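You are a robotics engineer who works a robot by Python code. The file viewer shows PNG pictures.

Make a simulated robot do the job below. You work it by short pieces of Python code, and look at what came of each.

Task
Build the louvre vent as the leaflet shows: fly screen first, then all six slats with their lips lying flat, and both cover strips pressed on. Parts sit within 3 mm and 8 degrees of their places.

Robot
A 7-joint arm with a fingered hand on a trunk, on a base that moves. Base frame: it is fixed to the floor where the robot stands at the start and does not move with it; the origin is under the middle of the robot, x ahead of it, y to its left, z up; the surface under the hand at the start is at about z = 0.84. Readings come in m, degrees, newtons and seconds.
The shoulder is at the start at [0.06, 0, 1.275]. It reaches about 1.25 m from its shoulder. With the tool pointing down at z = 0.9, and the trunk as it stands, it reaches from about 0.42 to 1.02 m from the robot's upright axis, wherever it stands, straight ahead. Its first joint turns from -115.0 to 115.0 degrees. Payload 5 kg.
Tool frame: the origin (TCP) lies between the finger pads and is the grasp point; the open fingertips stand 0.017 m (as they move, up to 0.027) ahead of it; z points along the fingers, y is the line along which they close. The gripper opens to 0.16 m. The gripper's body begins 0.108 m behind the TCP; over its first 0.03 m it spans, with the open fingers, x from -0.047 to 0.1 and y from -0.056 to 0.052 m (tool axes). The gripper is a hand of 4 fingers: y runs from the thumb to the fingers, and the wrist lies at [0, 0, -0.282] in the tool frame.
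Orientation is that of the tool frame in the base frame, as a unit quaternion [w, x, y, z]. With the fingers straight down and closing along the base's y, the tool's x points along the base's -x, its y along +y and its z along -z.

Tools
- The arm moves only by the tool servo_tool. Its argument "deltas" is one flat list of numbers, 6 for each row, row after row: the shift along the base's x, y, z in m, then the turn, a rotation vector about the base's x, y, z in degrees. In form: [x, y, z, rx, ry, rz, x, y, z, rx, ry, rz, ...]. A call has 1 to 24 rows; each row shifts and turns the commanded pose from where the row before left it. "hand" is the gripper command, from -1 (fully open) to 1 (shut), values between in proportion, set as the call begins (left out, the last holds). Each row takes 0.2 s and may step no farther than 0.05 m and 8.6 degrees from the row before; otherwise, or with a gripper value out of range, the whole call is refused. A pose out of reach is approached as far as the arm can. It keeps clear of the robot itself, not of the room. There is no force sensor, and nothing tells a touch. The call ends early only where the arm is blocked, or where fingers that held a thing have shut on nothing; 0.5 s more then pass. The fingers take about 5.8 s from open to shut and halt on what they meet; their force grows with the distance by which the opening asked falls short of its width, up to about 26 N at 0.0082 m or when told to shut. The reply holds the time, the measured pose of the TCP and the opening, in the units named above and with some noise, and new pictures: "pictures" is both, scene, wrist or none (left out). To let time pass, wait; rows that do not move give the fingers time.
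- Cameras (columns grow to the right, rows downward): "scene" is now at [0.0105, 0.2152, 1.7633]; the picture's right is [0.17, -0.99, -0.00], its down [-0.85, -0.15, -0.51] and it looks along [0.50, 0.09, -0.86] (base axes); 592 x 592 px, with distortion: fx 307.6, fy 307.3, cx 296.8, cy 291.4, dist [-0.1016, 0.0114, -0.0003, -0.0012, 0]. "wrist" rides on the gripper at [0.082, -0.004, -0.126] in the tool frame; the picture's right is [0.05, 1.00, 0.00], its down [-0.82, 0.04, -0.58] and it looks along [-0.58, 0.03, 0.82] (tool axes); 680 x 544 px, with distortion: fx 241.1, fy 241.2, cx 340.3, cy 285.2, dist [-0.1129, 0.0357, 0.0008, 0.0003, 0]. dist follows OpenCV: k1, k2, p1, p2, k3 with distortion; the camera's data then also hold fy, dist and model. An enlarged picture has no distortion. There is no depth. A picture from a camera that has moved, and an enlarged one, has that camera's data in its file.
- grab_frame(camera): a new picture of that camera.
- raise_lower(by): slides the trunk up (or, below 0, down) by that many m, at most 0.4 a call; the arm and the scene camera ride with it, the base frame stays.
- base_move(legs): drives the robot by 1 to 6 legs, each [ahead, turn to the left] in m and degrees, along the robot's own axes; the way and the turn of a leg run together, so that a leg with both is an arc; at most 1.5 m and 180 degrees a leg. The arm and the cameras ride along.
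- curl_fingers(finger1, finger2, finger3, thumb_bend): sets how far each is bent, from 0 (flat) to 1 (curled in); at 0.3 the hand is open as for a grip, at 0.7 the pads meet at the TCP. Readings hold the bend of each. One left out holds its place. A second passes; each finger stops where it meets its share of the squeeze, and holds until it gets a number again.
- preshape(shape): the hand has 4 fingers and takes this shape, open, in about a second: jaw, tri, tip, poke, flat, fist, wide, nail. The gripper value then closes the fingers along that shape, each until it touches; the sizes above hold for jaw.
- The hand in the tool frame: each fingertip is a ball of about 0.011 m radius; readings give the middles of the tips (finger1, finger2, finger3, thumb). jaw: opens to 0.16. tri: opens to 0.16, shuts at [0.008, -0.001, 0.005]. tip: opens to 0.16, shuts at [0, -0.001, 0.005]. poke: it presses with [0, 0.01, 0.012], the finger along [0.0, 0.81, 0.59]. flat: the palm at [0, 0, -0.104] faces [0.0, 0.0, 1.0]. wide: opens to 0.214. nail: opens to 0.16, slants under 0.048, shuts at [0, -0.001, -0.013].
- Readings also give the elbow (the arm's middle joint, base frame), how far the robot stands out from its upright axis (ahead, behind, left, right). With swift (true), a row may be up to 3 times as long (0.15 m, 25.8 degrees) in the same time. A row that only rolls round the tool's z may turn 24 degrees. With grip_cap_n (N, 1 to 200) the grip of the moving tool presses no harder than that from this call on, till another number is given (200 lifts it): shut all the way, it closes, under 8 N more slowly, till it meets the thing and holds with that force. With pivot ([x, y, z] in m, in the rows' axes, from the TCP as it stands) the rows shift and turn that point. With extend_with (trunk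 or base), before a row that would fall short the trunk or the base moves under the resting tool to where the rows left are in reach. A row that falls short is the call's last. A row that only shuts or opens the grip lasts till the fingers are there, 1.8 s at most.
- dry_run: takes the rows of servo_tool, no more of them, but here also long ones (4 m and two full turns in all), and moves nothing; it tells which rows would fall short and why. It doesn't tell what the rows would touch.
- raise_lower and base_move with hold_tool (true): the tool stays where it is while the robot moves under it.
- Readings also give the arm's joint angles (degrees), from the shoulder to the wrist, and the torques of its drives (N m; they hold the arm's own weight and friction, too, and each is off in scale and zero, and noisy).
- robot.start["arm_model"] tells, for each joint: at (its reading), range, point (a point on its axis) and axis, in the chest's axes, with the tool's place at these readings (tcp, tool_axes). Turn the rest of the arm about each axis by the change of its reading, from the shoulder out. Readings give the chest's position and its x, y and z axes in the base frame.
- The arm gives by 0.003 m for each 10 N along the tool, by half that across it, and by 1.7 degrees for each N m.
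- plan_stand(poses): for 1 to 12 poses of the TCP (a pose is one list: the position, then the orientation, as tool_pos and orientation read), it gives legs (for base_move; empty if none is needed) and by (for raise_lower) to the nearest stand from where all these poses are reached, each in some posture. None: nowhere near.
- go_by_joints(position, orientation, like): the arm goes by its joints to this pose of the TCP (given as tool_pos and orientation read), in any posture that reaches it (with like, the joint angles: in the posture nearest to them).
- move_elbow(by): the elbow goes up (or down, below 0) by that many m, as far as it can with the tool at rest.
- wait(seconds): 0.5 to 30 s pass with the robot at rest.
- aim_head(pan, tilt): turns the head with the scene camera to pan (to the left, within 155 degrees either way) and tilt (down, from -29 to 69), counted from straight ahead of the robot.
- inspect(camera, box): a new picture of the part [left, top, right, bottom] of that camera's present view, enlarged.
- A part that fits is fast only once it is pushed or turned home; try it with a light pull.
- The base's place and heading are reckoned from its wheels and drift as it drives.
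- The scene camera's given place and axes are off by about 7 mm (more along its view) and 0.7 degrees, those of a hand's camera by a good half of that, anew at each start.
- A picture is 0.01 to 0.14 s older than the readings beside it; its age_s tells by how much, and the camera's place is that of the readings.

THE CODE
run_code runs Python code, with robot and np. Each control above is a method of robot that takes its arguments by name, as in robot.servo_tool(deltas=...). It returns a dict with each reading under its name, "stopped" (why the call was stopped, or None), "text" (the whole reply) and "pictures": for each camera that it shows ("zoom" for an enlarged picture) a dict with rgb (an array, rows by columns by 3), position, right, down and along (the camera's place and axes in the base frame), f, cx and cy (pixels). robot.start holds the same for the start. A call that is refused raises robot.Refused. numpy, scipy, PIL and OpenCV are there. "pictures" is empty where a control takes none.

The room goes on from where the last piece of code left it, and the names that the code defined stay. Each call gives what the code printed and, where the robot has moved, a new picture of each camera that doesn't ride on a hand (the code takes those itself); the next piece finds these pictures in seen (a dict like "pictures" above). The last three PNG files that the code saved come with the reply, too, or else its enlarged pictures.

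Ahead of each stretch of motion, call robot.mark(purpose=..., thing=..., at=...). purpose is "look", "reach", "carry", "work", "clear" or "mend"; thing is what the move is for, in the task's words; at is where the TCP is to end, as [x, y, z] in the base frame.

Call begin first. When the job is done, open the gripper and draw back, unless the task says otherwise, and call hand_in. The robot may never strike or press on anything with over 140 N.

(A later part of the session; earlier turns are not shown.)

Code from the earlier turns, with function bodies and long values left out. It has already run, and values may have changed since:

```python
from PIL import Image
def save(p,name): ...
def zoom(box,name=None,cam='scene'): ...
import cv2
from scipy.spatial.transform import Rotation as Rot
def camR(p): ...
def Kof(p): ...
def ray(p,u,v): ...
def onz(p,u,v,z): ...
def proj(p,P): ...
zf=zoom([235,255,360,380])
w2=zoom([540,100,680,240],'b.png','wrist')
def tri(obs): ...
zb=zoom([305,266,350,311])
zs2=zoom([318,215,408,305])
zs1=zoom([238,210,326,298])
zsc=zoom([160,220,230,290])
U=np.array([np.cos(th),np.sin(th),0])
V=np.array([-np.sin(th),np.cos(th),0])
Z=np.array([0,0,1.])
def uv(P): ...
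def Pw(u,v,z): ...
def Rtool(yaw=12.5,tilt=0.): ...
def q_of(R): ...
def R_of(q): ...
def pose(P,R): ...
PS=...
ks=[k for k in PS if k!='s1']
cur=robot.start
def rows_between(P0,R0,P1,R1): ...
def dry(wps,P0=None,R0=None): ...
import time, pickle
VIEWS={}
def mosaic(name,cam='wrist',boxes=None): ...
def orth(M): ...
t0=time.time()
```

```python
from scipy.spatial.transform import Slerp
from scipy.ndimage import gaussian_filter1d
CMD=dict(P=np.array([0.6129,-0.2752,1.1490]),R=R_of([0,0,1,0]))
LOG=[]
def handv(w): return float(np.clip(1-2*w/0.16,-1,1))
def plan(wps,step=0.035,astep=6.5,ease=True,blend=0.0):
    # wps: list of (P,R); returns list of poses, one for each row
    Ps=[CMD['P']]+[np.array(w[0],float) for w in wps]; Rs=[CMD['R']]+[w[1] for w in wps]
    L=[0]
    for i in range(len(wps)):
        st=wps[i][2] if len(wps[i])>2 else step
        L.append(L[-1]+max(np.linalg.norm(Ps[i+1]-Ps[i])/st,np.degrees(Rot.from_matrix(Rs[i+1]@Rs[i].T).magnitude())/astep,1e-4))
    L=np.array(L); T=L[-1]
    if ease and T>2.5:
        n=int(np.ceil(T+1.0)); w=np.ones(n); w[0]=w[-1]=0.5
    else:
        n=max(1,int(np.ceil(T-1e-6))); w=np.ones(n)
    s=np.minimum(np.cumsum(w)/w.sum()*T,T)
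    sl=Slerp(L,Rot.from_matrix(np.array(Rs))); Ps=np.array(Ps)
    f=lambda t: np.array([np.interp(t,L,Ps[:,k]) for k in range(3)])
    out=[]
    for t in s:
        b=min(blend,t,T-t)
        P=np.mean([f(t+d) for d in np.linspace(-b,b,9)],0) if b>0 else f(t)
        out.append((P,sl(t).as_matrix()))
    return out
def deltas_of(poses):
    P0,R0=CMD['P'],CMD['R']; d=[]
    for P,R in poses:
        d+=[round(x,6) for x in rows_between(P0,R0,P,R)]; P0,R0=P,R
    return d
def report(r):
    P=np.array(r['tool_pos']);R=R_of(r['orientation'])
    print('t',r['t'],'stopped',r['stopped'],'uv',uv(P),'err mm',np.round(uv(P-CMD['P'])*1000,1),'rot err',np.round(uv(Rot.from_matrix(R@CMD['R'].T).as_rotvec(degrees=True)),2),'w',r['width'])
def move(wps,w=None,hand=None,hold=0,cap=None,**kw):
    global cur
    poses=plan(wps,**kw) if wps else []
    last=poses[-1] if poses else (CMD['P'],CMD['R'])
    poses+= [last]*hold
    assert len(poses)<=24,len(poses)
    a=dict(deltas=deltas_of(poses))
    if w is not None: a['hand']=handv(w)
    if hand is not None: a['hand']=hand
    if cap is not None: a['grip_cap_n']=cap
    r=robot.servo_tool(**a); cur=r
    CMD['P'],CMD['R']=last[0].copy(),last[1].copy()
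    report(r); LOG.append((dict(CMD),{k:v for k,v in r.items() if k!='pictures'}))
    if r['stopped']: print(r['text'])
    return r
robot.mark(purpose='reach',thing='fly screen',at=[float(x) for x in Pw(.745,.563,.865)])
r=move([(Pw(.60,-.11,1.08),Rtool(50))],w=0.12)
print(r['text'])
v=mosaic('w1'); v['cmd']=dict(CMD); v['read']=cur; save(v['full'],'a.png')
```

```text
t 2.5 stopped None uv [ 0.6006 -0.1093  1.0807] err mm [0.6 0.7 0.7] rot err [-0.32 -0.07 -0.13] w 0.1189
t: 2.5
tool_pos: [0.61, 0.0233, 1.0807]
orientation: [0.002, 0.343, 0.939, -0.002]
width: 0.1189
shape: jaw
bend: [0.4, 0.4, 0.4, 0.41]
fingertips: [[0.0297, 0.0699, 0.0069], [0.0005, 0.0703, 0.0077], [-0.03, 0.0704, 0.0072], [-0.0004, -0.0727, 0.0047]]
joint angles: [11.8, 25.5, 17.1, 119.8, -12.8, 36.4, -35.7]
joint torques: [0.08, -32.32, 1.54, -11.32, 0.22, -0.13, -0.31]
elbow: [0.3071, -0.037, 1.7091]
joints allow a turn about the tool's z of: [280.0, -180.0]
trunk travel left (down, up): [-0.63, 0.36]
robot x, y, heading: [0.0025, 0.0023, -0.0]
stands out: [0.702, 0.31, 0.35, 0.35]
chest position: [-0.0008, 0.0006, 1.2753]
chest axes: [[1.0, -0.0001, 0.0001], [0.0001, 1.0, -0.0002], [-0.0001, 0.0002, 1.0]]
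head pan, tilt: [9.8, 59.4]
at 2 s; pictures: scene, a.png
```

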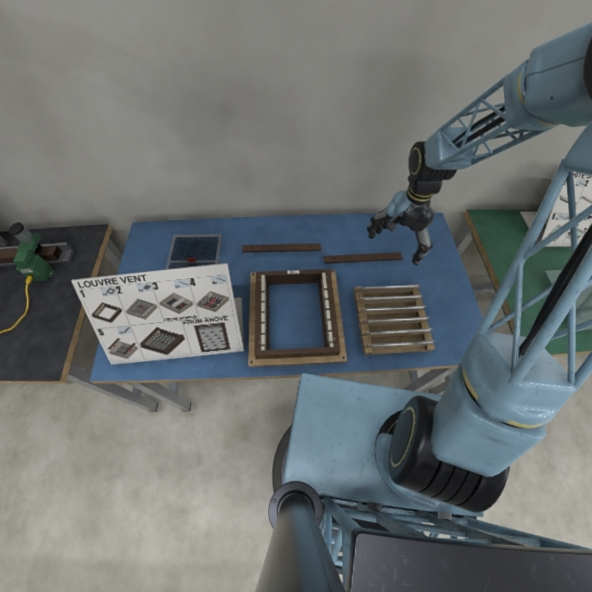

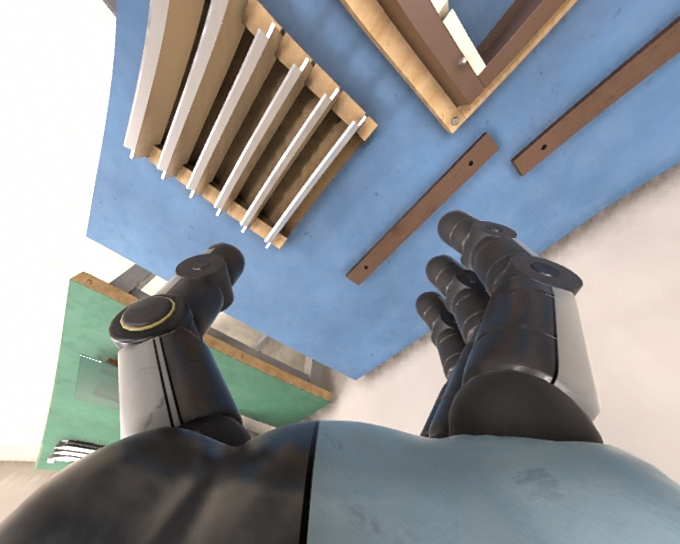

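```python
r=move([(Pw(.66,.22,1.03),Rtool(12.5))],w=0.08)
print(r['text'])
def snap(name,boxes=None):
    v=mosaic(name,boxes=boxes); v['cmd']=dict(CMD); v['read']={k:x for k,x in cur.items() if k!='pictures'}; save(v['full'],'a.png'); return v
v=snap('w2')
```

```text
t 5.3 stopped None uv [0.6582 0.2196 1.029 ] err mm [-1.8 -0.4 -1. ] rot err [ 0.07 -0.09  0.  ] w 0.0802
t: 5.3
tool_pos: [0.5951, 0.3569, 1.029]
orientation: [0.0, 0.626, 0.78, 0.001]
width: 0.0802
shape: jaw
bend: [0.5, 0.5, 0.5, 0.49]
fingertips: [[0.03, 0.0505, 0.0065], [-0.0004, 0.0494, 0.0058], [-0.0304, 0.0501, 0.0054], [-0.0002, -0.0527, 0.0047]]
joint angles: [-28.3, 36.4, 6.9, 106.5, -6.6, 37.4, 26.5]
joint torques: [-0.02, -40.16, 1.05, -11.39, 0.11, 0.08, -0.15]
elbow: [0.3491, 0.163, 1.6484]
joints allow a turn about the tool's z of: [200.0, -240.0]
trunk travel left (down, up): [-0.63, 0.36]
robot x, y, heading: [0.0025, 0.0023, -0.0]
stands out: [0.69, 0.31, 0.462, 0.35]
chest position: [-0.0005, 0.0005, 1.2753]
chest axes: [[1.0, 0.0, -0.0002], [0.0, 1.0, 0.0], [0.0002, 0.0, 1.0]]
head pan, tilt: [9.8, 59.4]
at 5 s; pictures: scene, a.png
```

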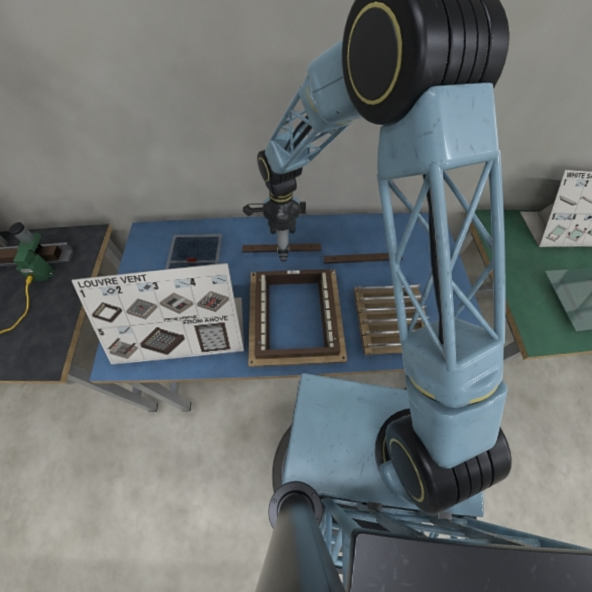

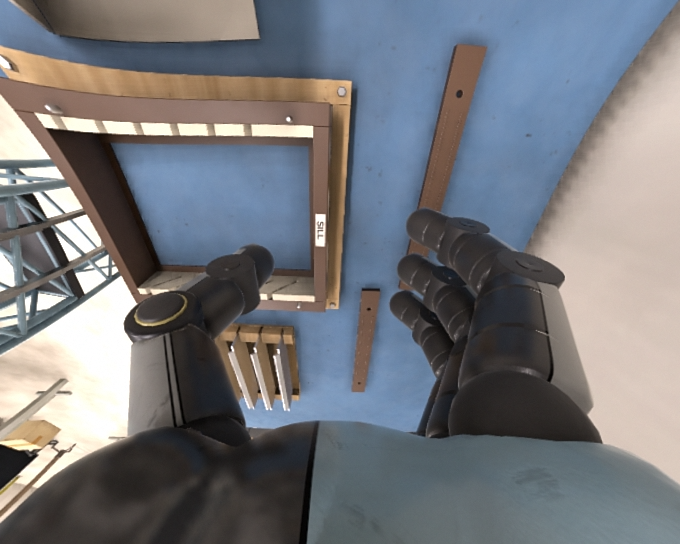

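```python
r=move([(Pw(.725,.42,1.01),Rtool(11.3)),(Pw(.742,.563,.95),Rtool(10.3))],w=0.04,blend=1.5)
print(r['text'])
v=snap('w3')
for n in ('w1','w2','w3'):
    v=VIEWS[n]; c=v['cmd']; print(n,c['R'].T@(v['pos']-c['P']),Rot.from_matrix(c['R'].T@v['R']).as_rotvec(degrees=True))
    P=np.array(v['read']['tool_pos']);R=R_of(v['read']['orientation']); print('   ',R.T@(v['pos']-P),Rot.from_matrix(R.T@v['R']).as_rotvec(degrees=True), np.std([t['position'] for t in v['tiles']],0))
```

```text
t 8.1 stopped None uv [0.7425 0.5638 0.9503] err mm [0.5 0.8 0.3] rot err [-0.39  0.13  0.25] w 0.0399
t: 8.1
tool_pos: [0.6029, 0.7111, 0.9503]
orientation: [0.002, 0.639, 0.769, -0.003]
width: 0.0399
shape: jaw
bend: [0.6, 0.6, 0.6, 0.6]
fingertips: [[0.0301, 0.0299, 0.0053], [0.0002, 0.0303, 0.0061], [-0.0293, 0.0305, 0.0062], [0.0003, -0.0317, 0.0041]]
joint angles: [-50.1, 67.3, 6.1, 53.5, -6.8, 59.8, 45.3]
joint torques: [0.59, -55.13, 0.19, -14.42, 0.02, 0.0, -0.46]
elbow: [0.3644, 0.3713, 1.4309]
joints allow a turn about the tool's z of: [140.0, -240.0]
trunk travel left (down, up): [-0.63, 0.36]
robot x, y, heading: [0.0025, 0.0023, -0.0]
stands out: [0.687, 0.31, 0.818, 0.35]
chest position: [0.0017, -0.0003, 1.2745]
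chest axes: [[1.0, -0.0001, -0.0002], [0.0001, 1.0, -0.0005], [0.0002, 0.0005, 1.0]]
head pan, tilt: [9.8, 59.4]
w1 [ 0.0829 -0.0019 -0.1257] [-28.112  -27.1347  84.0786]
    [ 0.0821 -0.0033 -0.1254] [-28.0221 -26.7639  84.0463] [0. 0. 0.]
w2 [ 0.0827 -0.0053 -0.1249] [-27.9452 -26.5797  83.9814]
    [ 0.0832 -0.0033 -0.1258] [-27.928  -26.7006  83.9432] [0. 0. 0.]
w3 [ 0.0831 -0.0048 -0.1238] [-28.3465 -26.9115  83.681 ]
    [ 0.0815 -0.0052 -0.1241] [-28.0988 -26.5909  84.0299] [0. 0. 0.]
at 8 s; pictures: scene, a.png
```

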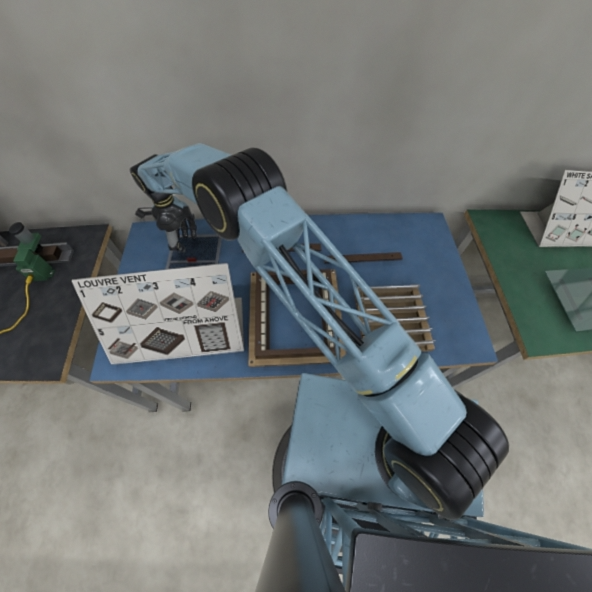

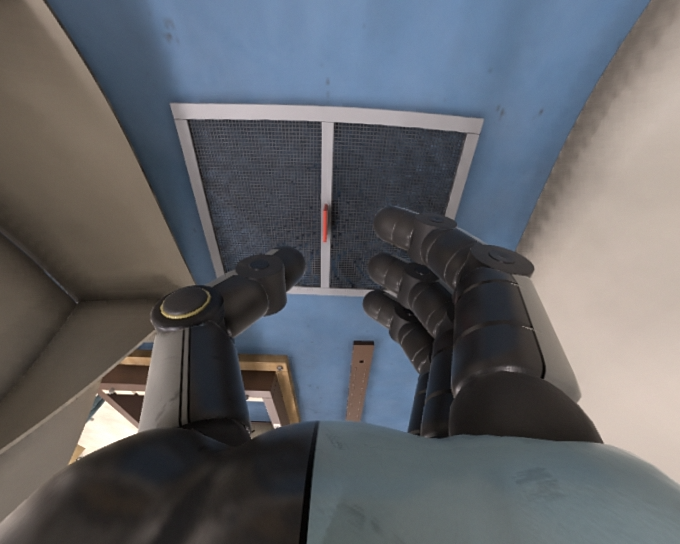

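```python
def vpose(v): return v.get('posc',v['pos']),v.get('Rc',v['R'])
def sample(v,xy):
    # xy: (...,2) undistorted normalised coords -> rgb from best tile
    sh=xy.shape[:-1]; xy=xy.reshape(-1,2); out=np.zeros((len(xy),3),np.float32); best=np.full(len(xy),-1.)
    for t in v['tiles']:
        H,Wd=t['rgb'].shape[:2]
        px=xy[:,0]*t['f']+t['cx']+PIXOFF; py=xy[:,1]*t['f']+t['cy']+PIXOFF
        m=np.minimum(np.minimum(px,Wd-1-px),np.minimum(py,H-1-py))
        sc=np.where(m>=0,t['f']+np.minimum(m,60),-1)
        k=np.where(sc>best)[0]
        if len(k)==0: continue
        best[k]=sc[k]; im=t['rgb']
        x=px[k];y=py[k];x0=np.minimum(x.astype(int),Wd-2);y0=np.minimum(y.astype(int),H-2);a=(x-x0)[:,None];b=(y-y0)[:,None]
        out[k]=im[y0,x0]*(1-a)*(1-b)+im[y0,x0+1]*a*(1-b)+im[y0+1,x0]*(1-a)*b+im[y0+1,x0+1]*a*b
    return out.reshape(sh+(3,))
PIXOFF=0.0
def nproj(v,P):
    o,R=vpose(v); c=(np.asarray(P)-o)@R; zz=np.where(c[...,2:]>1e-3,c[...,2:],1e-9); return c[...,:2]/zz
B=np.array([U,V,Z])  # rows
def W_(q): return np.asarray(q)@B   # table coords -> base
def ortho(v,u0,u1,v0,v1,z,res=0.0005,grid=None):
    us=np.arange(u1,u0,-res); vs=np.arange(v1,v0,-res)
    q=np.stack(np.broadcast_arrays(us[:,None],vs[None,:],z),-1)
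    im=np.ascontiguousarray(sample(v,nproj(v,W_(q))).astype(np.uint8))
    if grid:
        for g in np.arange(np.ceil(u0/grid)*grid,u1,grid):
            y=int(round((u1-g)/res)); cv2.line(im,(0,y),(8,y),(255,255,0),1); cv2.putText(im,'%d'%round(g*1000),(10,y+4),0,0.35,(255,255,0),1)
        for g in np.arange(np.ceil(v0/grid)*grid,v1,grid):
            x=int(round((v1-g)/res)); cv2.line(im,(x,0),(x,8),(255,255,0),1); cv2.putText(im,'%d'%round(g*1000),(x-10,20),0,0.35,(255,255,0),1)
    return im
def sv(im,name): Image.fromarray(np.asarray(im).astype(np.uint8)).save(name)
sv(ortho(VIEWS['w2'],.33,.70,.02,.36,.892,0.0004,.02),'a.png')
sv(np.hstack([ortho(VIEWS[n],.45,.70,.02,.36,.892,0.0005,.02) for n in ('w1','w3')]),'b.png')
sv(ortho(VIEWS['w3'],.58,.91,.44,.70,.845,0.0004,.02),'c.png')
```

```text
at 8 s; pictures: a.png, b.png, c.png
```

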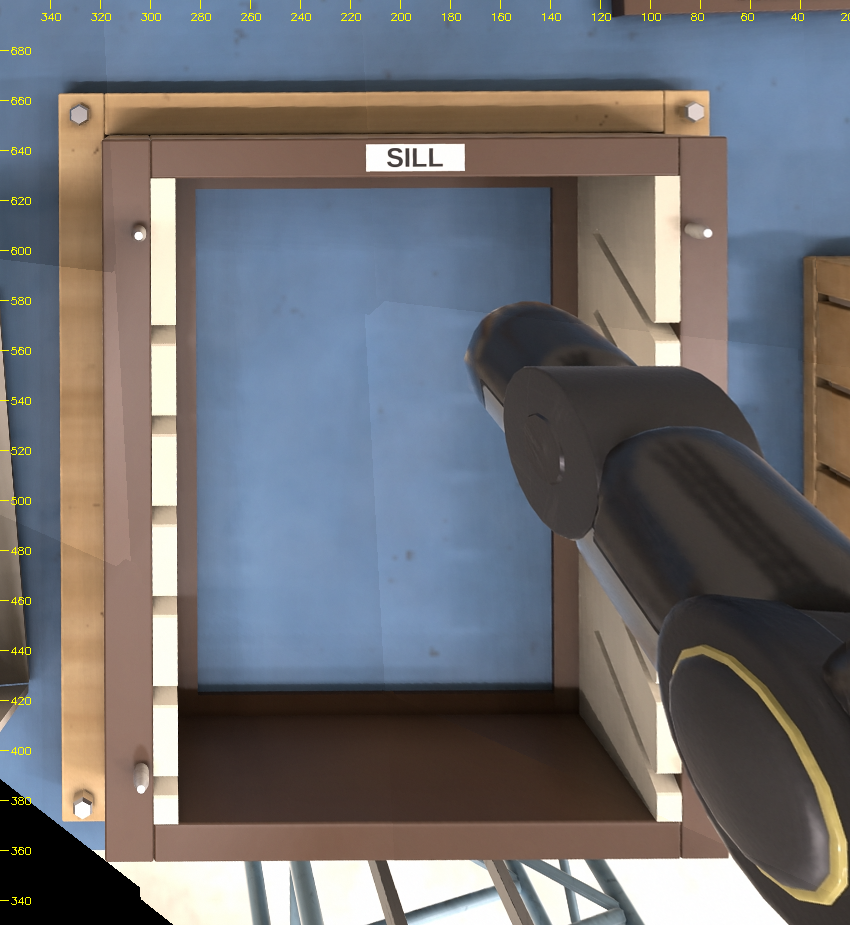

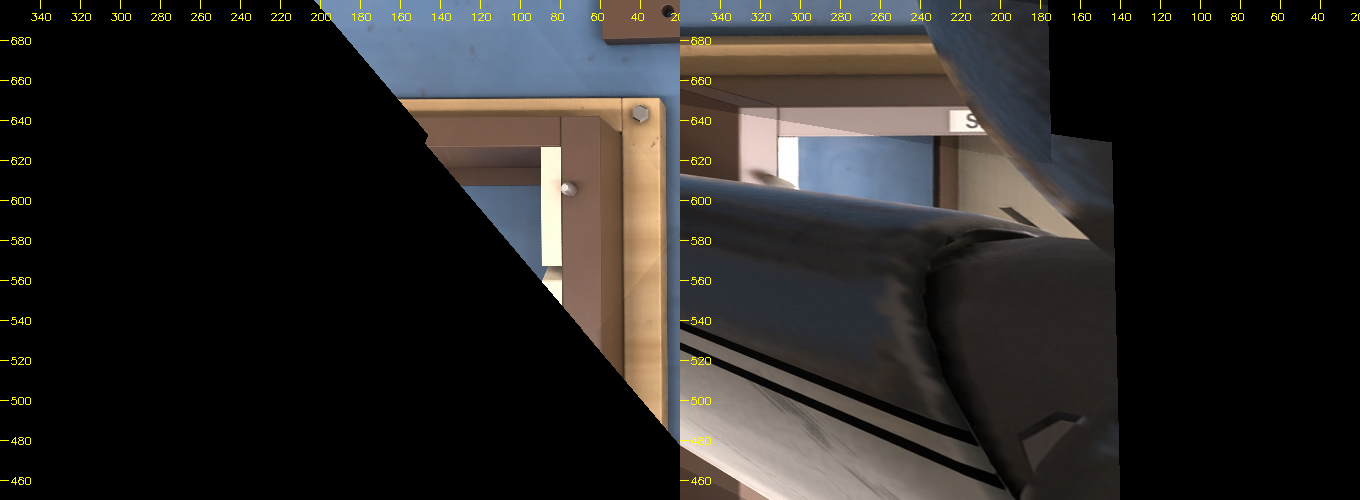

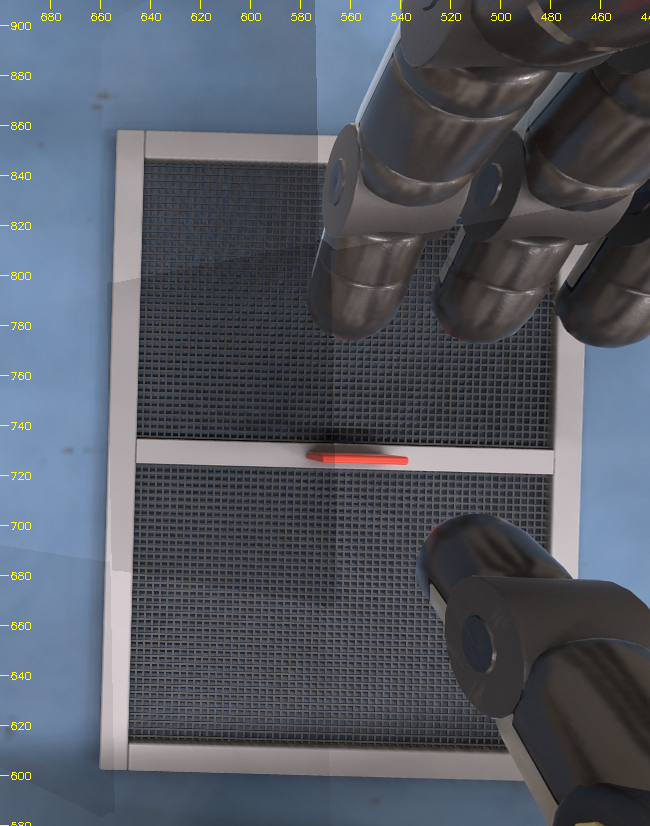

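```python
OBS={}  # (view,name)->normalised xy
def pick(vn,name,u,v_,z): OBS[(vn,name)]=nproj(VIEWS[vn],W_(np.array([u,v_,z])))
def pickpx(vn,u1,v1,z,res,d,xo=0,yo=0):
    for n,(x,y) in d.items(): pick(vn,n,u1-(y-yo)*res,v1-(x-xo)*res,z)
def pickz(vn,p,d):
    for n,(x,y) in d.items(): OBS[(vn,n)]=np.array([(x-p['cx'])/p['f'],(y-p['cy'])/p['f']])
pickpx('w2',.70,.36,.892,.0004,dict(oBL=(103,141),oBR=(726,138),oFL=(106,860),oFR=(728,857),wBLo=(151,179),wBLi=(176,179),wBRo=(679.5,176),wBRi=(655,176),wFLo=(153.5,824),wFLi=(178,824),wFRo=(681.5,821),wFRi=(657,821),k1Ro=(680,322),k1Ri=(656,322),boltR=(696,112),boltL=(79,114),lblL1=(366,144),lblL2=(366,171)))
pickpx('w1',.70,.36,.892,.0005,dict(oBR=(599,117),wBRo=(561,147),wBRi=(541,147),k1Ro=(561.5,265),k1Ri=(542,265.5),boltR=(640,113)))
pickpx('w3',.70,.36,.892,.0005,dict(oBL=(740,107),wBLo=(778,137),wBLi=(798,137),lblL1=(950,110),lblL2=(950,131)),xo=680)
pickpx('w3',.91,.70,.845,.0004,dict(scBL=(117.5,130),scFL=(100,768)))
pickz('w0',w2,dict(oBR=(381,415),boltR=(275,424),wBRo=(449,372),wBRi=(475,369),k1Ro=(537,214),k1Ri=(565,210),hb1=(177,537)))
pickz('s0',zb,dict(oBR=(331,55),boltR=(359,82),wBRo=(266,103),wBRi=(230,104),k1Ro=(287,293),k1Ri=(250,294)))
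pickz('s0',zf,dict(oBL=(101,79),oFL=(94,472),oFR=(497,454),wBLi=(142,95),wBLo=(128,96),wFLi=(141,447),wFLo=(125,447.5),wFRi=(449,433),wFRo=(465,432),boltL=(88,92),lblL1=(248.5,75),lblL2=(249,88)))
pickz('s0',zs1,dict(ha1=(99,256),ha2=(490,249))); pickz('s0',zs2,dict(hb1=(104,291),hb2=(482,271))); pickz('s0',zsc,dict(scBL=(119,132)))
sv(np.vstack([ortho(VIEWS[n],.68,.82,-.24,.40,.845,0.0005,.02) for n in ('w0','w1','w2','w3')]),'a.png')
sv(np.hstack([ortho(VIEWS[n],.34,.60,-.26,0,.888,0.0004,.02) for n in ('w0','w1')]),'b.png')
sv(np.hstack([ortho(VIEWS[n],.34,.60,-.26,0,.888,0.0004,.02) for n in ('w2','s0')]),'c.png')
```

```text
at 8 s; pictures: a.png, b.png, c.png
```

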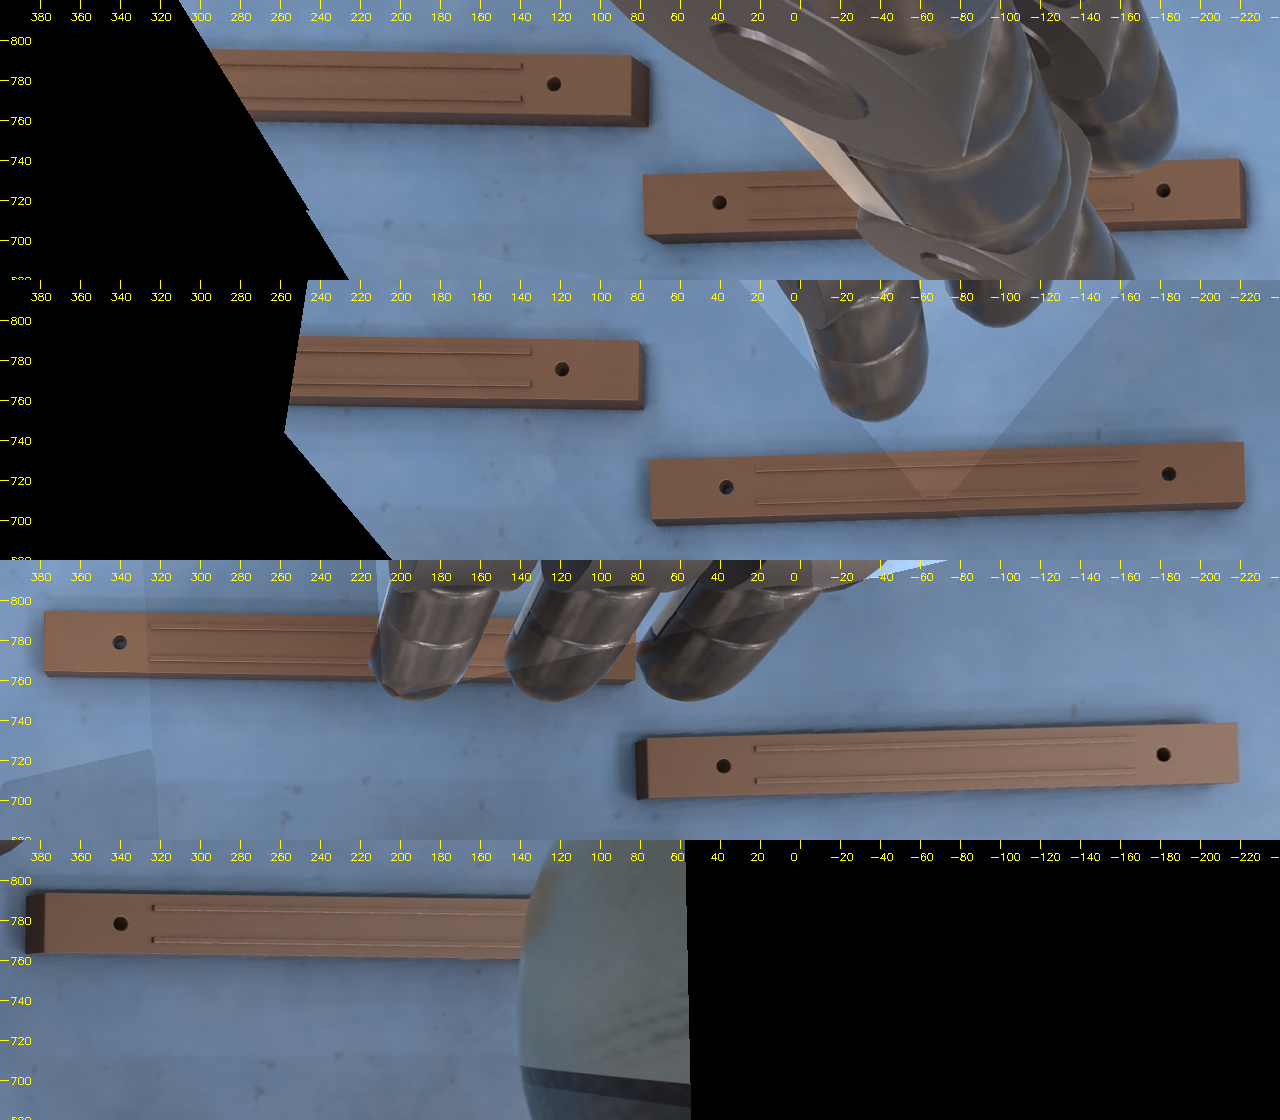

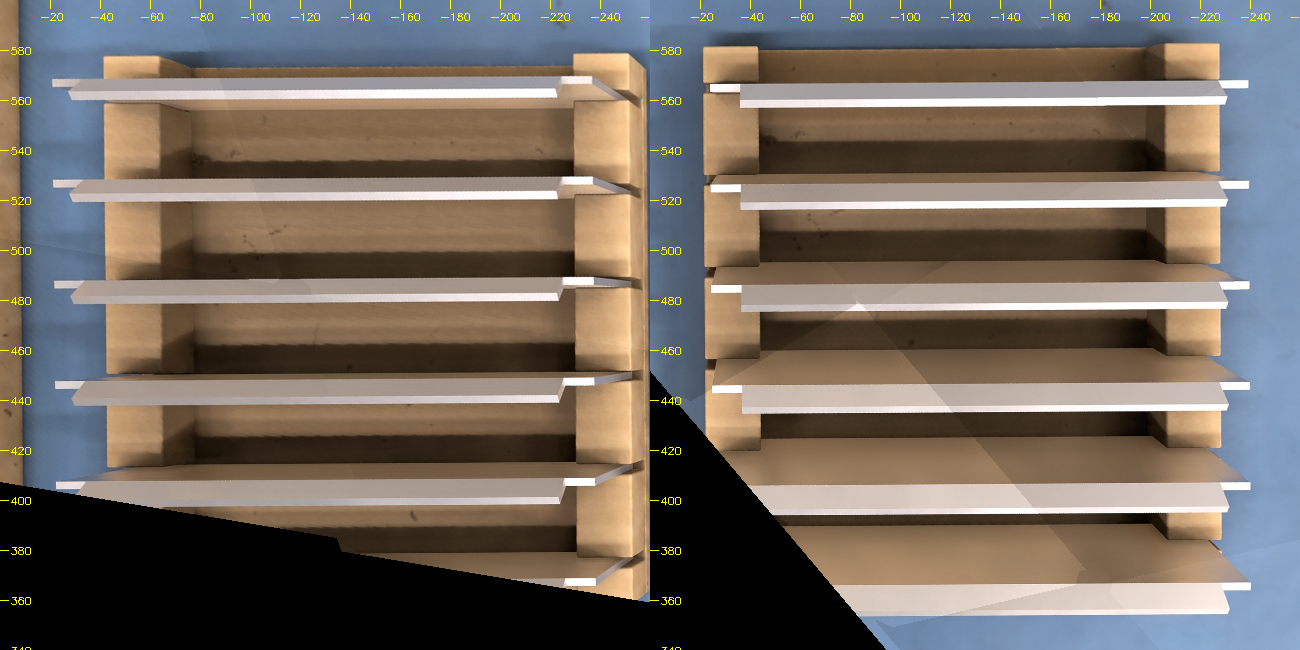

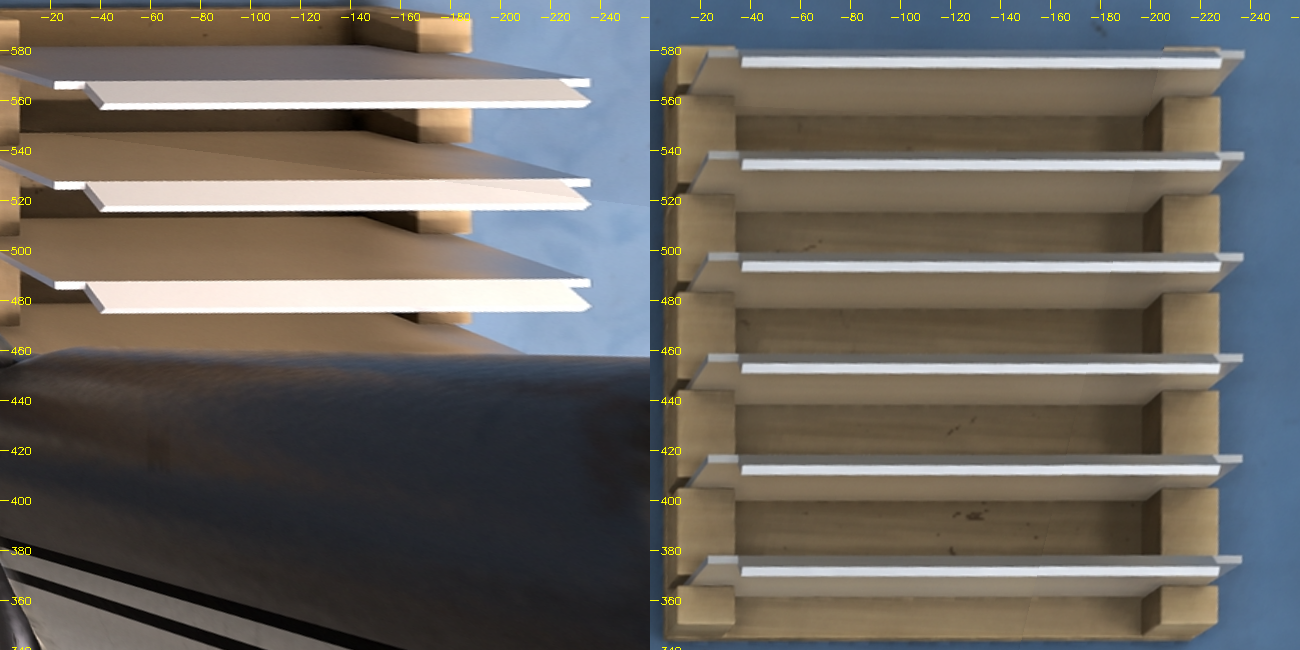

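```python
pickpx('w0',.82,.40,.845,.0005,dict(ha2=(553.5,84),hb1=(719,202.5),hb2=(1163,190.5),aBR=(631,55.5),aFR=(631,115.5),aFRb=(649,127),bBL=(642.5,175),bFL=(645,235),bBR=(1239,158.5)))
pickpx('w1',.82,.40,.845,.0005,dict(ha2=(562,369.5),hb1=(726,487),hb2=(1168.5,474),aBR=(639.5,341),aFR=(639,400.5),aFRb=(644,409.5),bBL=(649,459.5),bFL=(651,519),bBR=(1243.5,442),bFLb=(656,526)),yo=280)
pickpx('w2',.82,.40,.845,.0005,dict(ha1=(119.5,642),hb1=(723.5,766),hb2=(1163.5,754.5),aBL=(44.5,611),bBL=(647,738),bFL=(648,798),bBR=(1238,722.5),bFLb=(637,800)),yo=560)
pickpx('w3',.82,.40,.845,.0005,dict(ha1=(120.5,923.5),aBL=(45,893)),yo=840)
pickpx('w0',.60,0,.888,.0004,dict(s1L=(52,83),s2L=(53,183.5),s3L=(54,284.5),s4L=(55,385),s5L=(56,485.5),s1R=(591.5,80),s2R=(592.5,180.5),s3R=(593,281),s4R=(594,381.5),s5R=(594.5,482),s6R=(595,582)))
pickpx('w1',.60,0,.888,.0004,dict(s1L=(710,88),s2L=(711,188.5),s3L=(711.5,289),s4L=(712,389),s1R=(1248,84),s2R=(1248.5,184.5),s3R=(1249,285),s4R=(1249.5,385.5),s5R=(1250,486),s6R=(1250.5,586)),xo=650)
pickpx('w2',.60,0,.888,.0004,dict(s1L=(54.5,85.5),s2L=(54.5,185.5),s3L=(55,285.5),s1R=(590,82.5),s2R=(590,183),s3R=(590,283)))
pickpx('s0',.60,0,.888,.0004,dict(s1L=(709,54),s2L=(709,155.5),s3L=(709,256.5),s4L=(709,357.5),s5L=(709,458.5),s6L=(708.5,559.5),s1R=(1244,54.5),s2R=(1243.5,156),s3R=(1243,257),s4R=(1242.5,358),s5R=(1242,458.5),s6R=(1242,559.5)),xo=650)
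from scipy.optimize import least_squares
def applycal(v,c,d=None):
    d=np.zeros(6) if d is None else d
    return v['pos']+v['R']@(c[:3]+d[:3]), v['R']@Rot.from_rotvec(c[3:]+d[3:]).as_matrix()
def BA(sp=0.0005,sr=0.1,verbose=True):
    names=sorted({n for (vn,n) in OBS if sum(1 for (a,b) in OBS if b==n)>=2}); vns=sorted({vn for vn,n in OBS})
    X0=[]
    for n in names:
        A=np.zeros((3,3));b=np.zeros(3)
        for vn in vns:
            if (vn,n) in OBS:
                v=VIEWS[vn];d=v['R']@np.r_[OBS[(vn,n)],1];d/=np.linalg.norm(d);M=np.eye(3)-np.outer(d,d);A+=M;b+=M@v['pos']
        X0.append(np.linalg.solve(A,b))
    nv=len(vns); idx={vn:[(i,OBS[(vn,n)]) for i,n in enumerate(names) if (vn,n) in OBS] for vn in vns}
    def res(x,split=False):
        cw,cs=x[:6],x[6:12];D=x[12:12+6*nv].reshape(-1,6);X=x[12+6*nv:].reshape(-1,3);out=[]
        for k,vn in enumerate(vns):
            v=VIEWS[vn];o,R=applycal(v,cw if v['cam']=='wrist' else cs,D[k])
            ii=[a for a,b in idx[vn]];ob=np.array([np.r_[b,1] for a,b in idx[vn]]);ob/=np.linalg.norm(ob,axis=1)[:,None]
            c=(X[ii]-o)@R; out.append((np.cross(c,ob)/0.0003).ravel())
        if split: return out
        out+= [cw[:3]/0.0025,cw[3:]/np.radians(.3),cs[:3]/0.007,cs[3:]/np.radians(.6),(D[:,:3]/sp).ravel(),(D[:,3:]/np.radians(sr)).ravel()]
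        return np.concatenate(out)
    s=least_squares(res,np.r_[np.zeros(12+6*nv),np.ravel(X0)],loss='soft_l1',f_scale=2,x_scale=0.001)
    x=s.x; cov=np.linalg.inv(s.jac.T@s.jac); sd=np.sqrt(np.diag(cov))
    D=x[12:12+6*nv].reshape(-1,6); X=x[12+6*nv:].reshape(-1,3)
    f=lambda c:(np.round(c[:3]*1000,2),np.round(np.degrees(c[3:]),3))
    if verbose:
        print('wrist',*f(x[:6]),'sd',*f(sd[:6]));print('scene',*f(x[6:12]),'cost',s.cost)
        for k,vn in enumerate(vns): print(vn,*f(D[k]),'rms mm',round(float(np.sqrt(np.mean(res(x,True)[k]**2))*.3),3),'max',round(float(np.abs(res(x,True)[k]).max()*.3),2))
    return x[:6],x[6:12],dict(zip(vns,D)),dict(zip(names,X))
cw,cs,D,X=BA(1e-5,1e-3)
cw,cs,D,X=BA()
for n in X: print(n,np.round(uv(X[n])*1000,1))
```

```text
wrist [ 7.67  2.96 -0.8 ] [-0.185 -0.553 -0.17 ] sd [0.38 1.56 2.07] [0.036 0.025 0.029]
scene [ -9.53 -15.34   2.44] [-1.182  0.65  -0.407] cost 86.81084612890345
s0 [-0. -0.  0.] [-0.  0. -0.] rms mm 0.158 max 0.46
w0 [-0. -0.  0.] [ 0. -0. -0.] rms mm 0.197 max 0.76
w1 [ 0. -0. -0.] [0. 0. 0.] rms mm 0.236 max 0.8
w2 [-0.  0. -0.] [-0. -0. -0.] rms mm 0.22 max 0.89
w3 [ 0. -0.  0.] [ 0.  0. -0.] rms mm 0.152 max 0.3
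wrist [1.77 0.58 0.65] [-0.052 -0.134 -0.077] sd [1.38 1.92 2.09] [0.097 0.109 0.113]
scene [-6.32 -3.56 -0.19] [-0.804  0.445 -0.448] cost 20.852676704735828
s0 [-0.03 -0.02 -0.  ] [-0.019  0.012 -0.012] rms mm 0.096 max 0.38
w0 [-0.16 -0.22 -0.14] [ 0.043 -0.112 -0.044] rms mm 0.077 max 0.26
w1 [ 0.61 -0.    0.47] [0.052 0.027 0.07 ] rms mm 0.077 max 0.21
w2 [-0.3   0.15 -0.08] [-0.07   0.047 -0.05 ] rms mm 0.095 max 0.28
w3 [-0.01  0.09 -0.19] [-0.032  0.01   0.017] rms mm 0.054 max 0.12
aBL [794.8 376.2 845.2]
aBR [790.2  79.5 846.2]
aFR [760.8  79.9 845.9]
aFRb [761.3  80.4 837.1]
bBL [731.8  75.1 845.3]
bBR [ 740.2 -221.   845.7]
bFL [702.1  74.3 845. ]
bFLb [702.1  74.3 837.4]
boltL [655.1 330.9 852.8]
boltR [656.3  49.7 856.2]
ha1 [779.4 338.7 845.5]
ha2 [776.4 118.4 845.7]
hb1 [718.   36.9 845.6]
hb2 [ 724.  -183.4  845.9]
k1Ri [570.   91.4 886.2]
k1Ro [570.   81.5 886.1]
lblL1 [643.1 210.2 887. ]
lblL2 [632.1 210.2 886.8]
oBL [644.3 317.7 886.2]
oBR [645.4  62.5 886.5]
oFL [349.1 316.1 885.8]
oFR [350.3  61.1 886.1]
s1L [566.9 -23.7 888.7]
s1R [ 568.3 -237.8  889.2]
s2L [526.9 -24.  888.6]
s2R [ 528.2 -238.1  889.2]
s3L [486.8 -24.3 888.7]
s3R [ 488.2 -238.3  889.2]
s4L [447.  -24.6 888.6]
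s4R [ 448.2 -238.6  889. ]
s5L [407.  -25.  888.6]
s5R [ 408.2 -238.7  889. ]
s6R [ 368.2 -239.   889. ]
scBL [861.4 652.  840.3]
wBLi [628.9 287.8 886.5]
wBLo [628.7 298.  886.3]
wBRi [630.2  91.9 886.7]
wBRo [630.1  81.8 886.6]
wFLi [364.1 286.7 886. ]
wFLo [364.2 296.8 886.1]
wFRi [365.3  90.3 886.3]
wFRo [365.4  80.1 886.4]
at 8 s; pictures: none, as the robot has not moved
```

```python
def setcal():
    for vn in D:
        v=VIEWS[vn]; v['posc'],v['Rc']=applycal(v,cw if v['cam']=='wrist' else cs,D[vn])
setcal()
VIEWS['w0']['read']=robot.start
def mount():
    ts=[];Rs=[]
    for n,v in VIEWS.items():
        if v['cam']=='wrist':
            P=np.array(v['read']['tool_pos']);R=R_of(v['read']['orientation']); ts.append(R.T@(v['pos']-P)); Rs.append(R.T@v['R'])
    return np.mean(ts,0),Rot.from_matrix(np.array(Rs)).mean().as_matrix()
tm,Rm=mount(); print(tm,Rm.T)
tm=np.array([.082,-.0037,-.1256])
HE=dict(zip(('t','R'),applycal(dict(pos=tm,R=Rm),cw))); print(HE)
def tproj(q):
    c=(np.asarray(q)-HE['t'])@HE['R']; return c[...,:2]/np.maximum(c[...,2:],1e-6)
def toolplane(v,x,y0=-.11,y1=.11,z0=-.08,z1=.04,res=0.0002):
    ys=np.arange(y0,y1,res); zs=np.arange(z0,z1,res)
    q=np.stack(np.broadcast_arrays(x,ys[None,:],zs[:,None]),-1)
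    im=np.ascontiguousarray((255*(sample(v,tproj(q))/255)**.7).astype(np.uint8))
    for g in np.arange(np.ceil(y0/.01)*.01,y1,.01):
        xx=int(round((g-y0)/res)); cv2.line(im,(xx,0),(xx,6),(255,255,0),1); cv2.putText(im,'%d'%round(g*1000),(xx-10,18),0,0.35,(255,255,0),1)
    for g in np.arange(np.ceil(z0/.01)*.01,z1,.01):
        yy=int(round((g-z0)/res)); cv2.line(im,(0,yy),(6,yy),(255,255,0),1); cv2.putText(im,'%d'%round(g*1000),(8,yy+4),0,0.35,(255,255,0),1)
    return im,(lambda y,z:(int(round((y-y0)/res)),int(round((z-z0)/res))))
ims=[]
for x,tips in ((0,[(.0303,.006),(-.0322,.0042)]),(.03,[(.0303,.006)])):
    im,f=toolplane(VIEWS['w3'],x)
    for y,z in tips: cv2.circle(im,f(y,z),55,(0,255,0),1); cv2.circle(im,f(y,z),2,(0,255,0),1)
    ims.append(im)
sv(np.vstack(ims),'a.png')
z=zoom([270,180,430,330],'b.png','wrist')
```

```text
[ 0.082  -0.0036 -0.1253] [[ 0.0525  0.9986  0.0007]
 [-0.8159  0.0433 -0.5765]
 [-0.5758  0.0297  0.8171]]
{'t': array([ 0.0812, -0.0019, -0.1254]), 'R': array([[ 0.0522, -0.8153, -0.5766],
       [ 0.9986,  0.0446,  0.0274],
       [ 0.0034, -0.5772,  0.8166]])}
at 8 s; pictures: a.png, b.png
```

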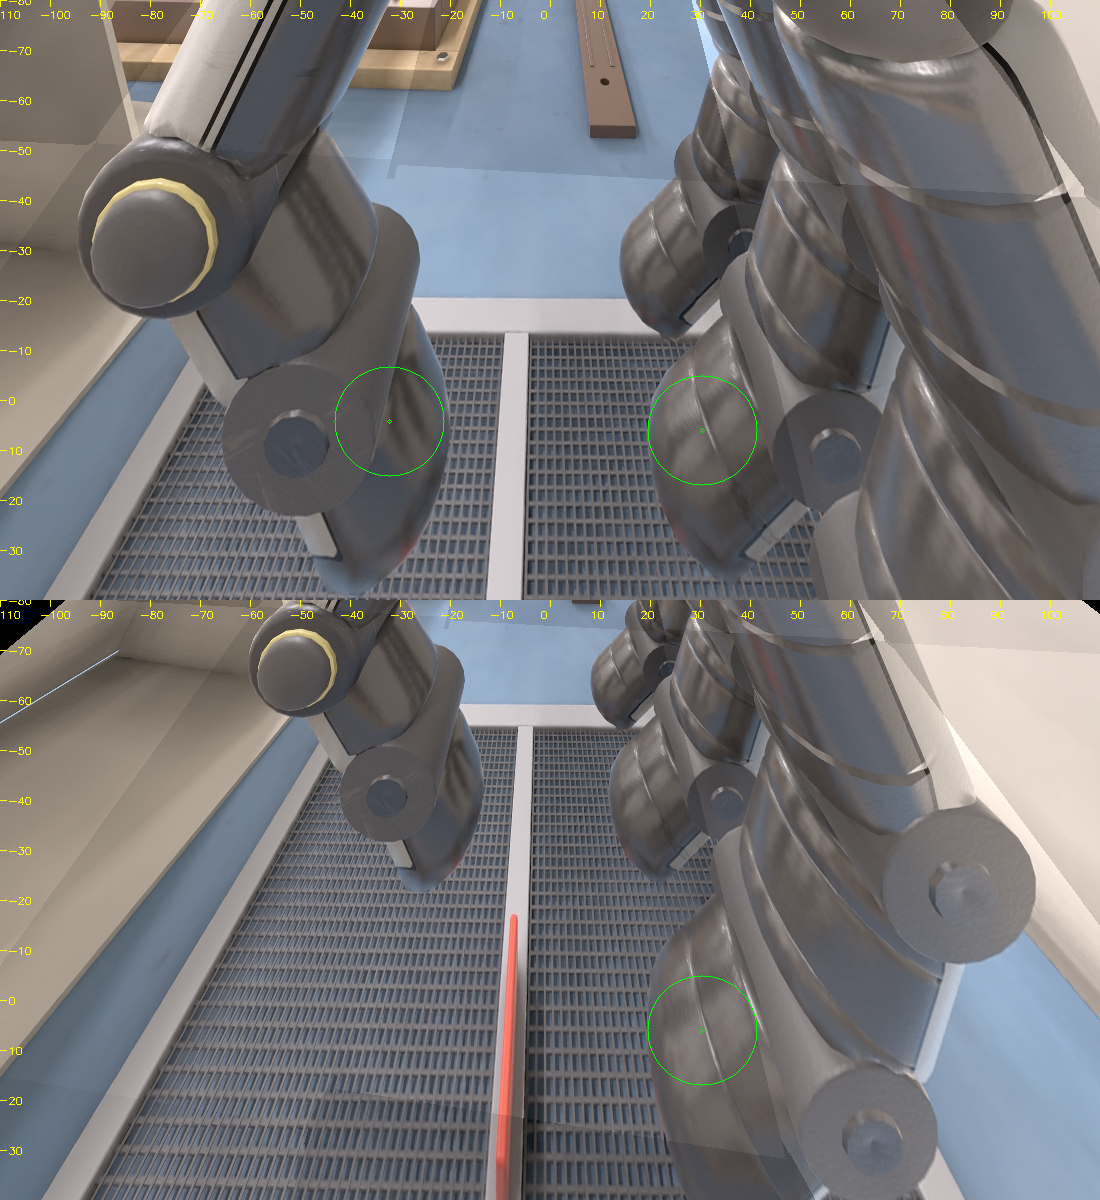

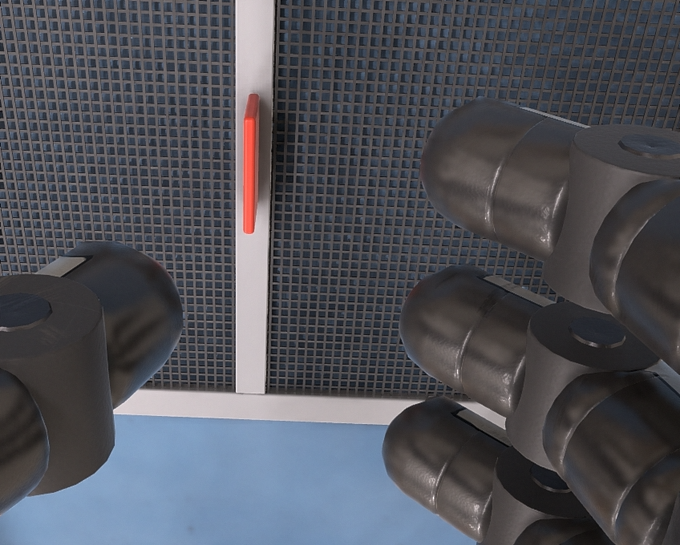

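```python
def plane(v,O,A,Bv,a0,a1,b0,b1,res=0.0001,grid=.005,gam=.8):
    # picture of plane O+a*A+b*Bv; a to the right, b upward
    As=np.arange(a0,a1,res); Bs=np.arange(b1,b0,-res)
    P=O+As[None,:,None]*A+Bs[:,None,None]*Bv
    im=np.ascontiguousarray((255*(sample(v,nproj(v,P))/255)**gam).astype(np.uint8))
    for g in np.arange(np.ceil(a0/grid)*grid,a1,grid):
        xx=int(round((g-a0)/res)); cv2.line(im,(xx,0),(xx,6),(255,255,0),1); cv2.putText(im,'%d'%round(g*1000),(xx-10,18),0,0.35,(255,255,0),1)
    for g in np.arange(np.ceil(b0/grid)*grid,b1,grid):
        yy=int(round((b1-g)/res)); cv2.line(im,(0,yy),(6,yy),(255,255,0),1); cv2.putText(im,'%d'%round(g*1000),(8,yy+4),0,0.35,(255,255,0),1)
    return im
sv(np.hstack([ortho(VIEWS[n],.58,.88,.45,.68,.8405,0.0004,.02) for n in ('w3','s0')]),'a.png')
def axes(yaw):
    a=np.radians(yaw); return np.array([np.cos(a),np.sin(a),0]),np.array([-np.sin(a),np.cos(a),0])
us,vs=axes(11.2); O=Pw(.7292,.559,0)
sv(plane(VIEWS['s0'],O-us*.0015,-vs,Z,-.04,.04,.825,.875),'b.png')
uf,vf=axes(12.8); FC=np.mean([X[n] for n in ('wBLi','wBRi','wFLi','wFRi','wBLo','wBRo','wFLo','wFRo')],0); print(uv(FC))
sv(plane(VIEWS['w2'],FC-vf*.098,uf,Z,.03,.14,-.055,.015),'c.png')
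```

```text
[0.4971 0.1892 0.8863]
at 8 s; pictures: a.png, b.png, c.png
```

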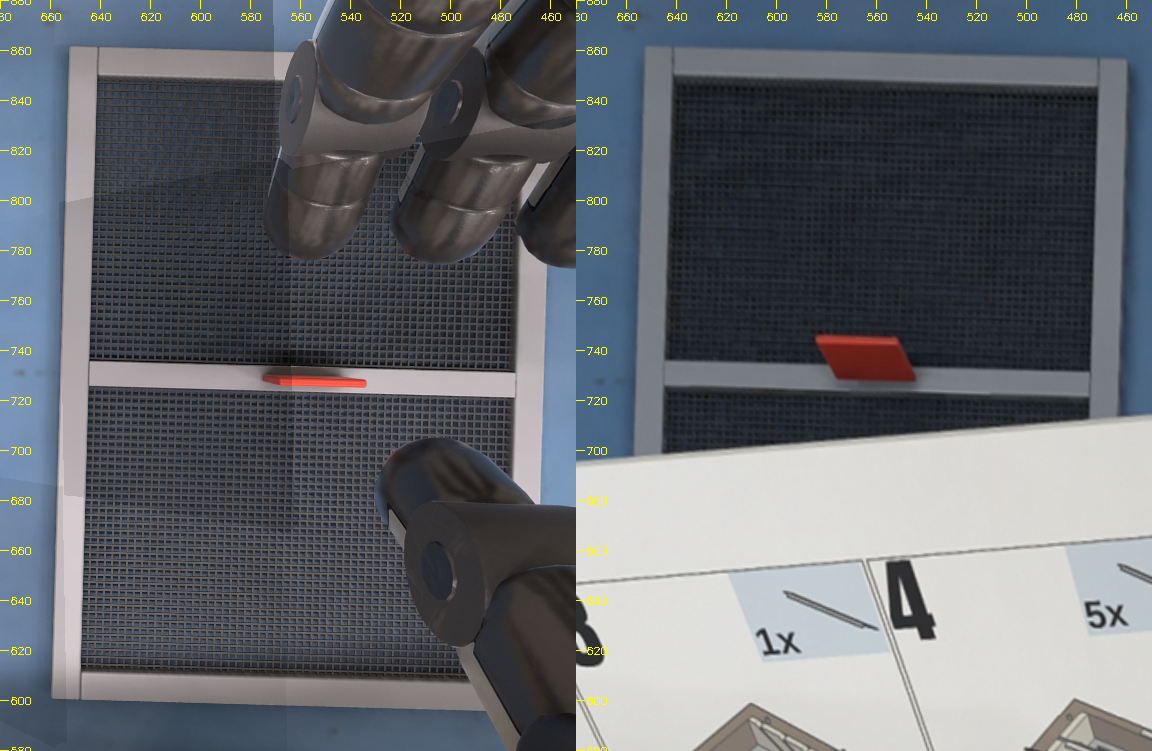

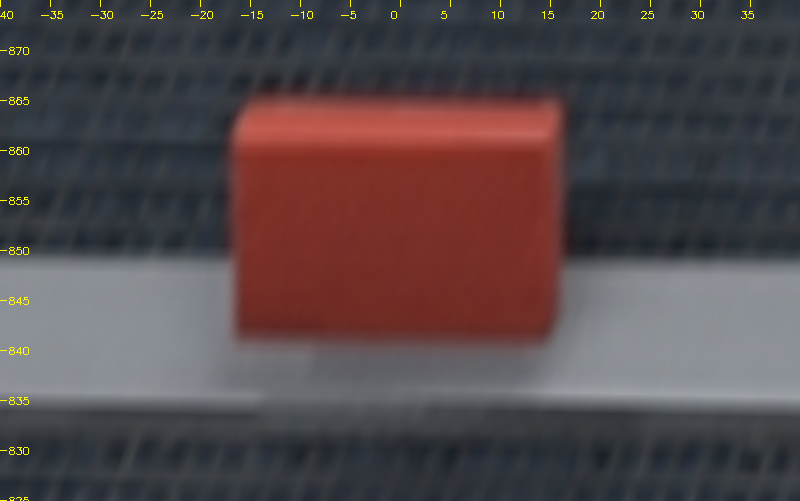

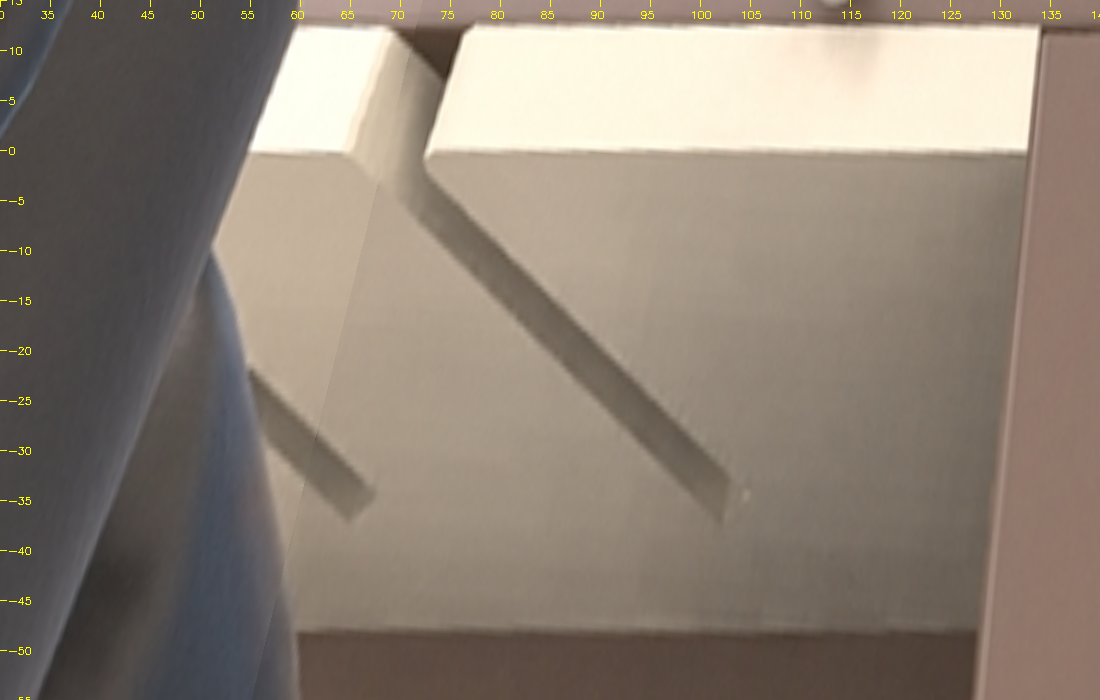

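```python
def ball_outline(C,r):
    d=C-HE['t'];L=np.linalg.norm(d);d/=L;a=np.cross(d,[0,1,0]);a/=np.linalg.norm(a);b=np.cross(d,a);t=np.linspace(0,2*np.pi,90)
    s=r/L; return tproj(HE['t']+L*(d*np.sqrt(1-s*s)+s*(np.cos(t)[:,None]*a+np.sin(t)[:,None]*b)))
def ncrop(v,x0,x1,y0,y1,f=1400,gam=.7):
    xs=np.arange(x0,x1,1/f);ys=np.arange(y0,y1,1/f)
    im=np.ascontiguousarray((255*(sample(v,np.stack(np.broadcast_arrays(xs[None,:],ys[:,None]),-1))/255)**gam).astype(np.uint8))
    return im,(lambda xy:(np.asarray(xy)-[x0,y0])*f)
def poly(im,pts,col=(0,255,0),closed=False):
    cv2.polylines(im,[np.round(np.clip(np.asarray(pts),-1e5,1e5)*16).astype(np.int32)],closed,col,1,cv2.LINE_AA,4)
im,f=ncrop(VIEWS['w3'],-.4,.4,-.4,.2)
for C,r_ in (([.03,.0303,.006],.0103),([0,.0303,.006],.0103),([-.03,.0303,.006],.0103),([0,-.0325,.004],.0125)):
    poly(im,f(ball_outline(np.array(C),r_)))
sv(im,'a.png')
```

```text
at 8 s; pictures: a.png
```

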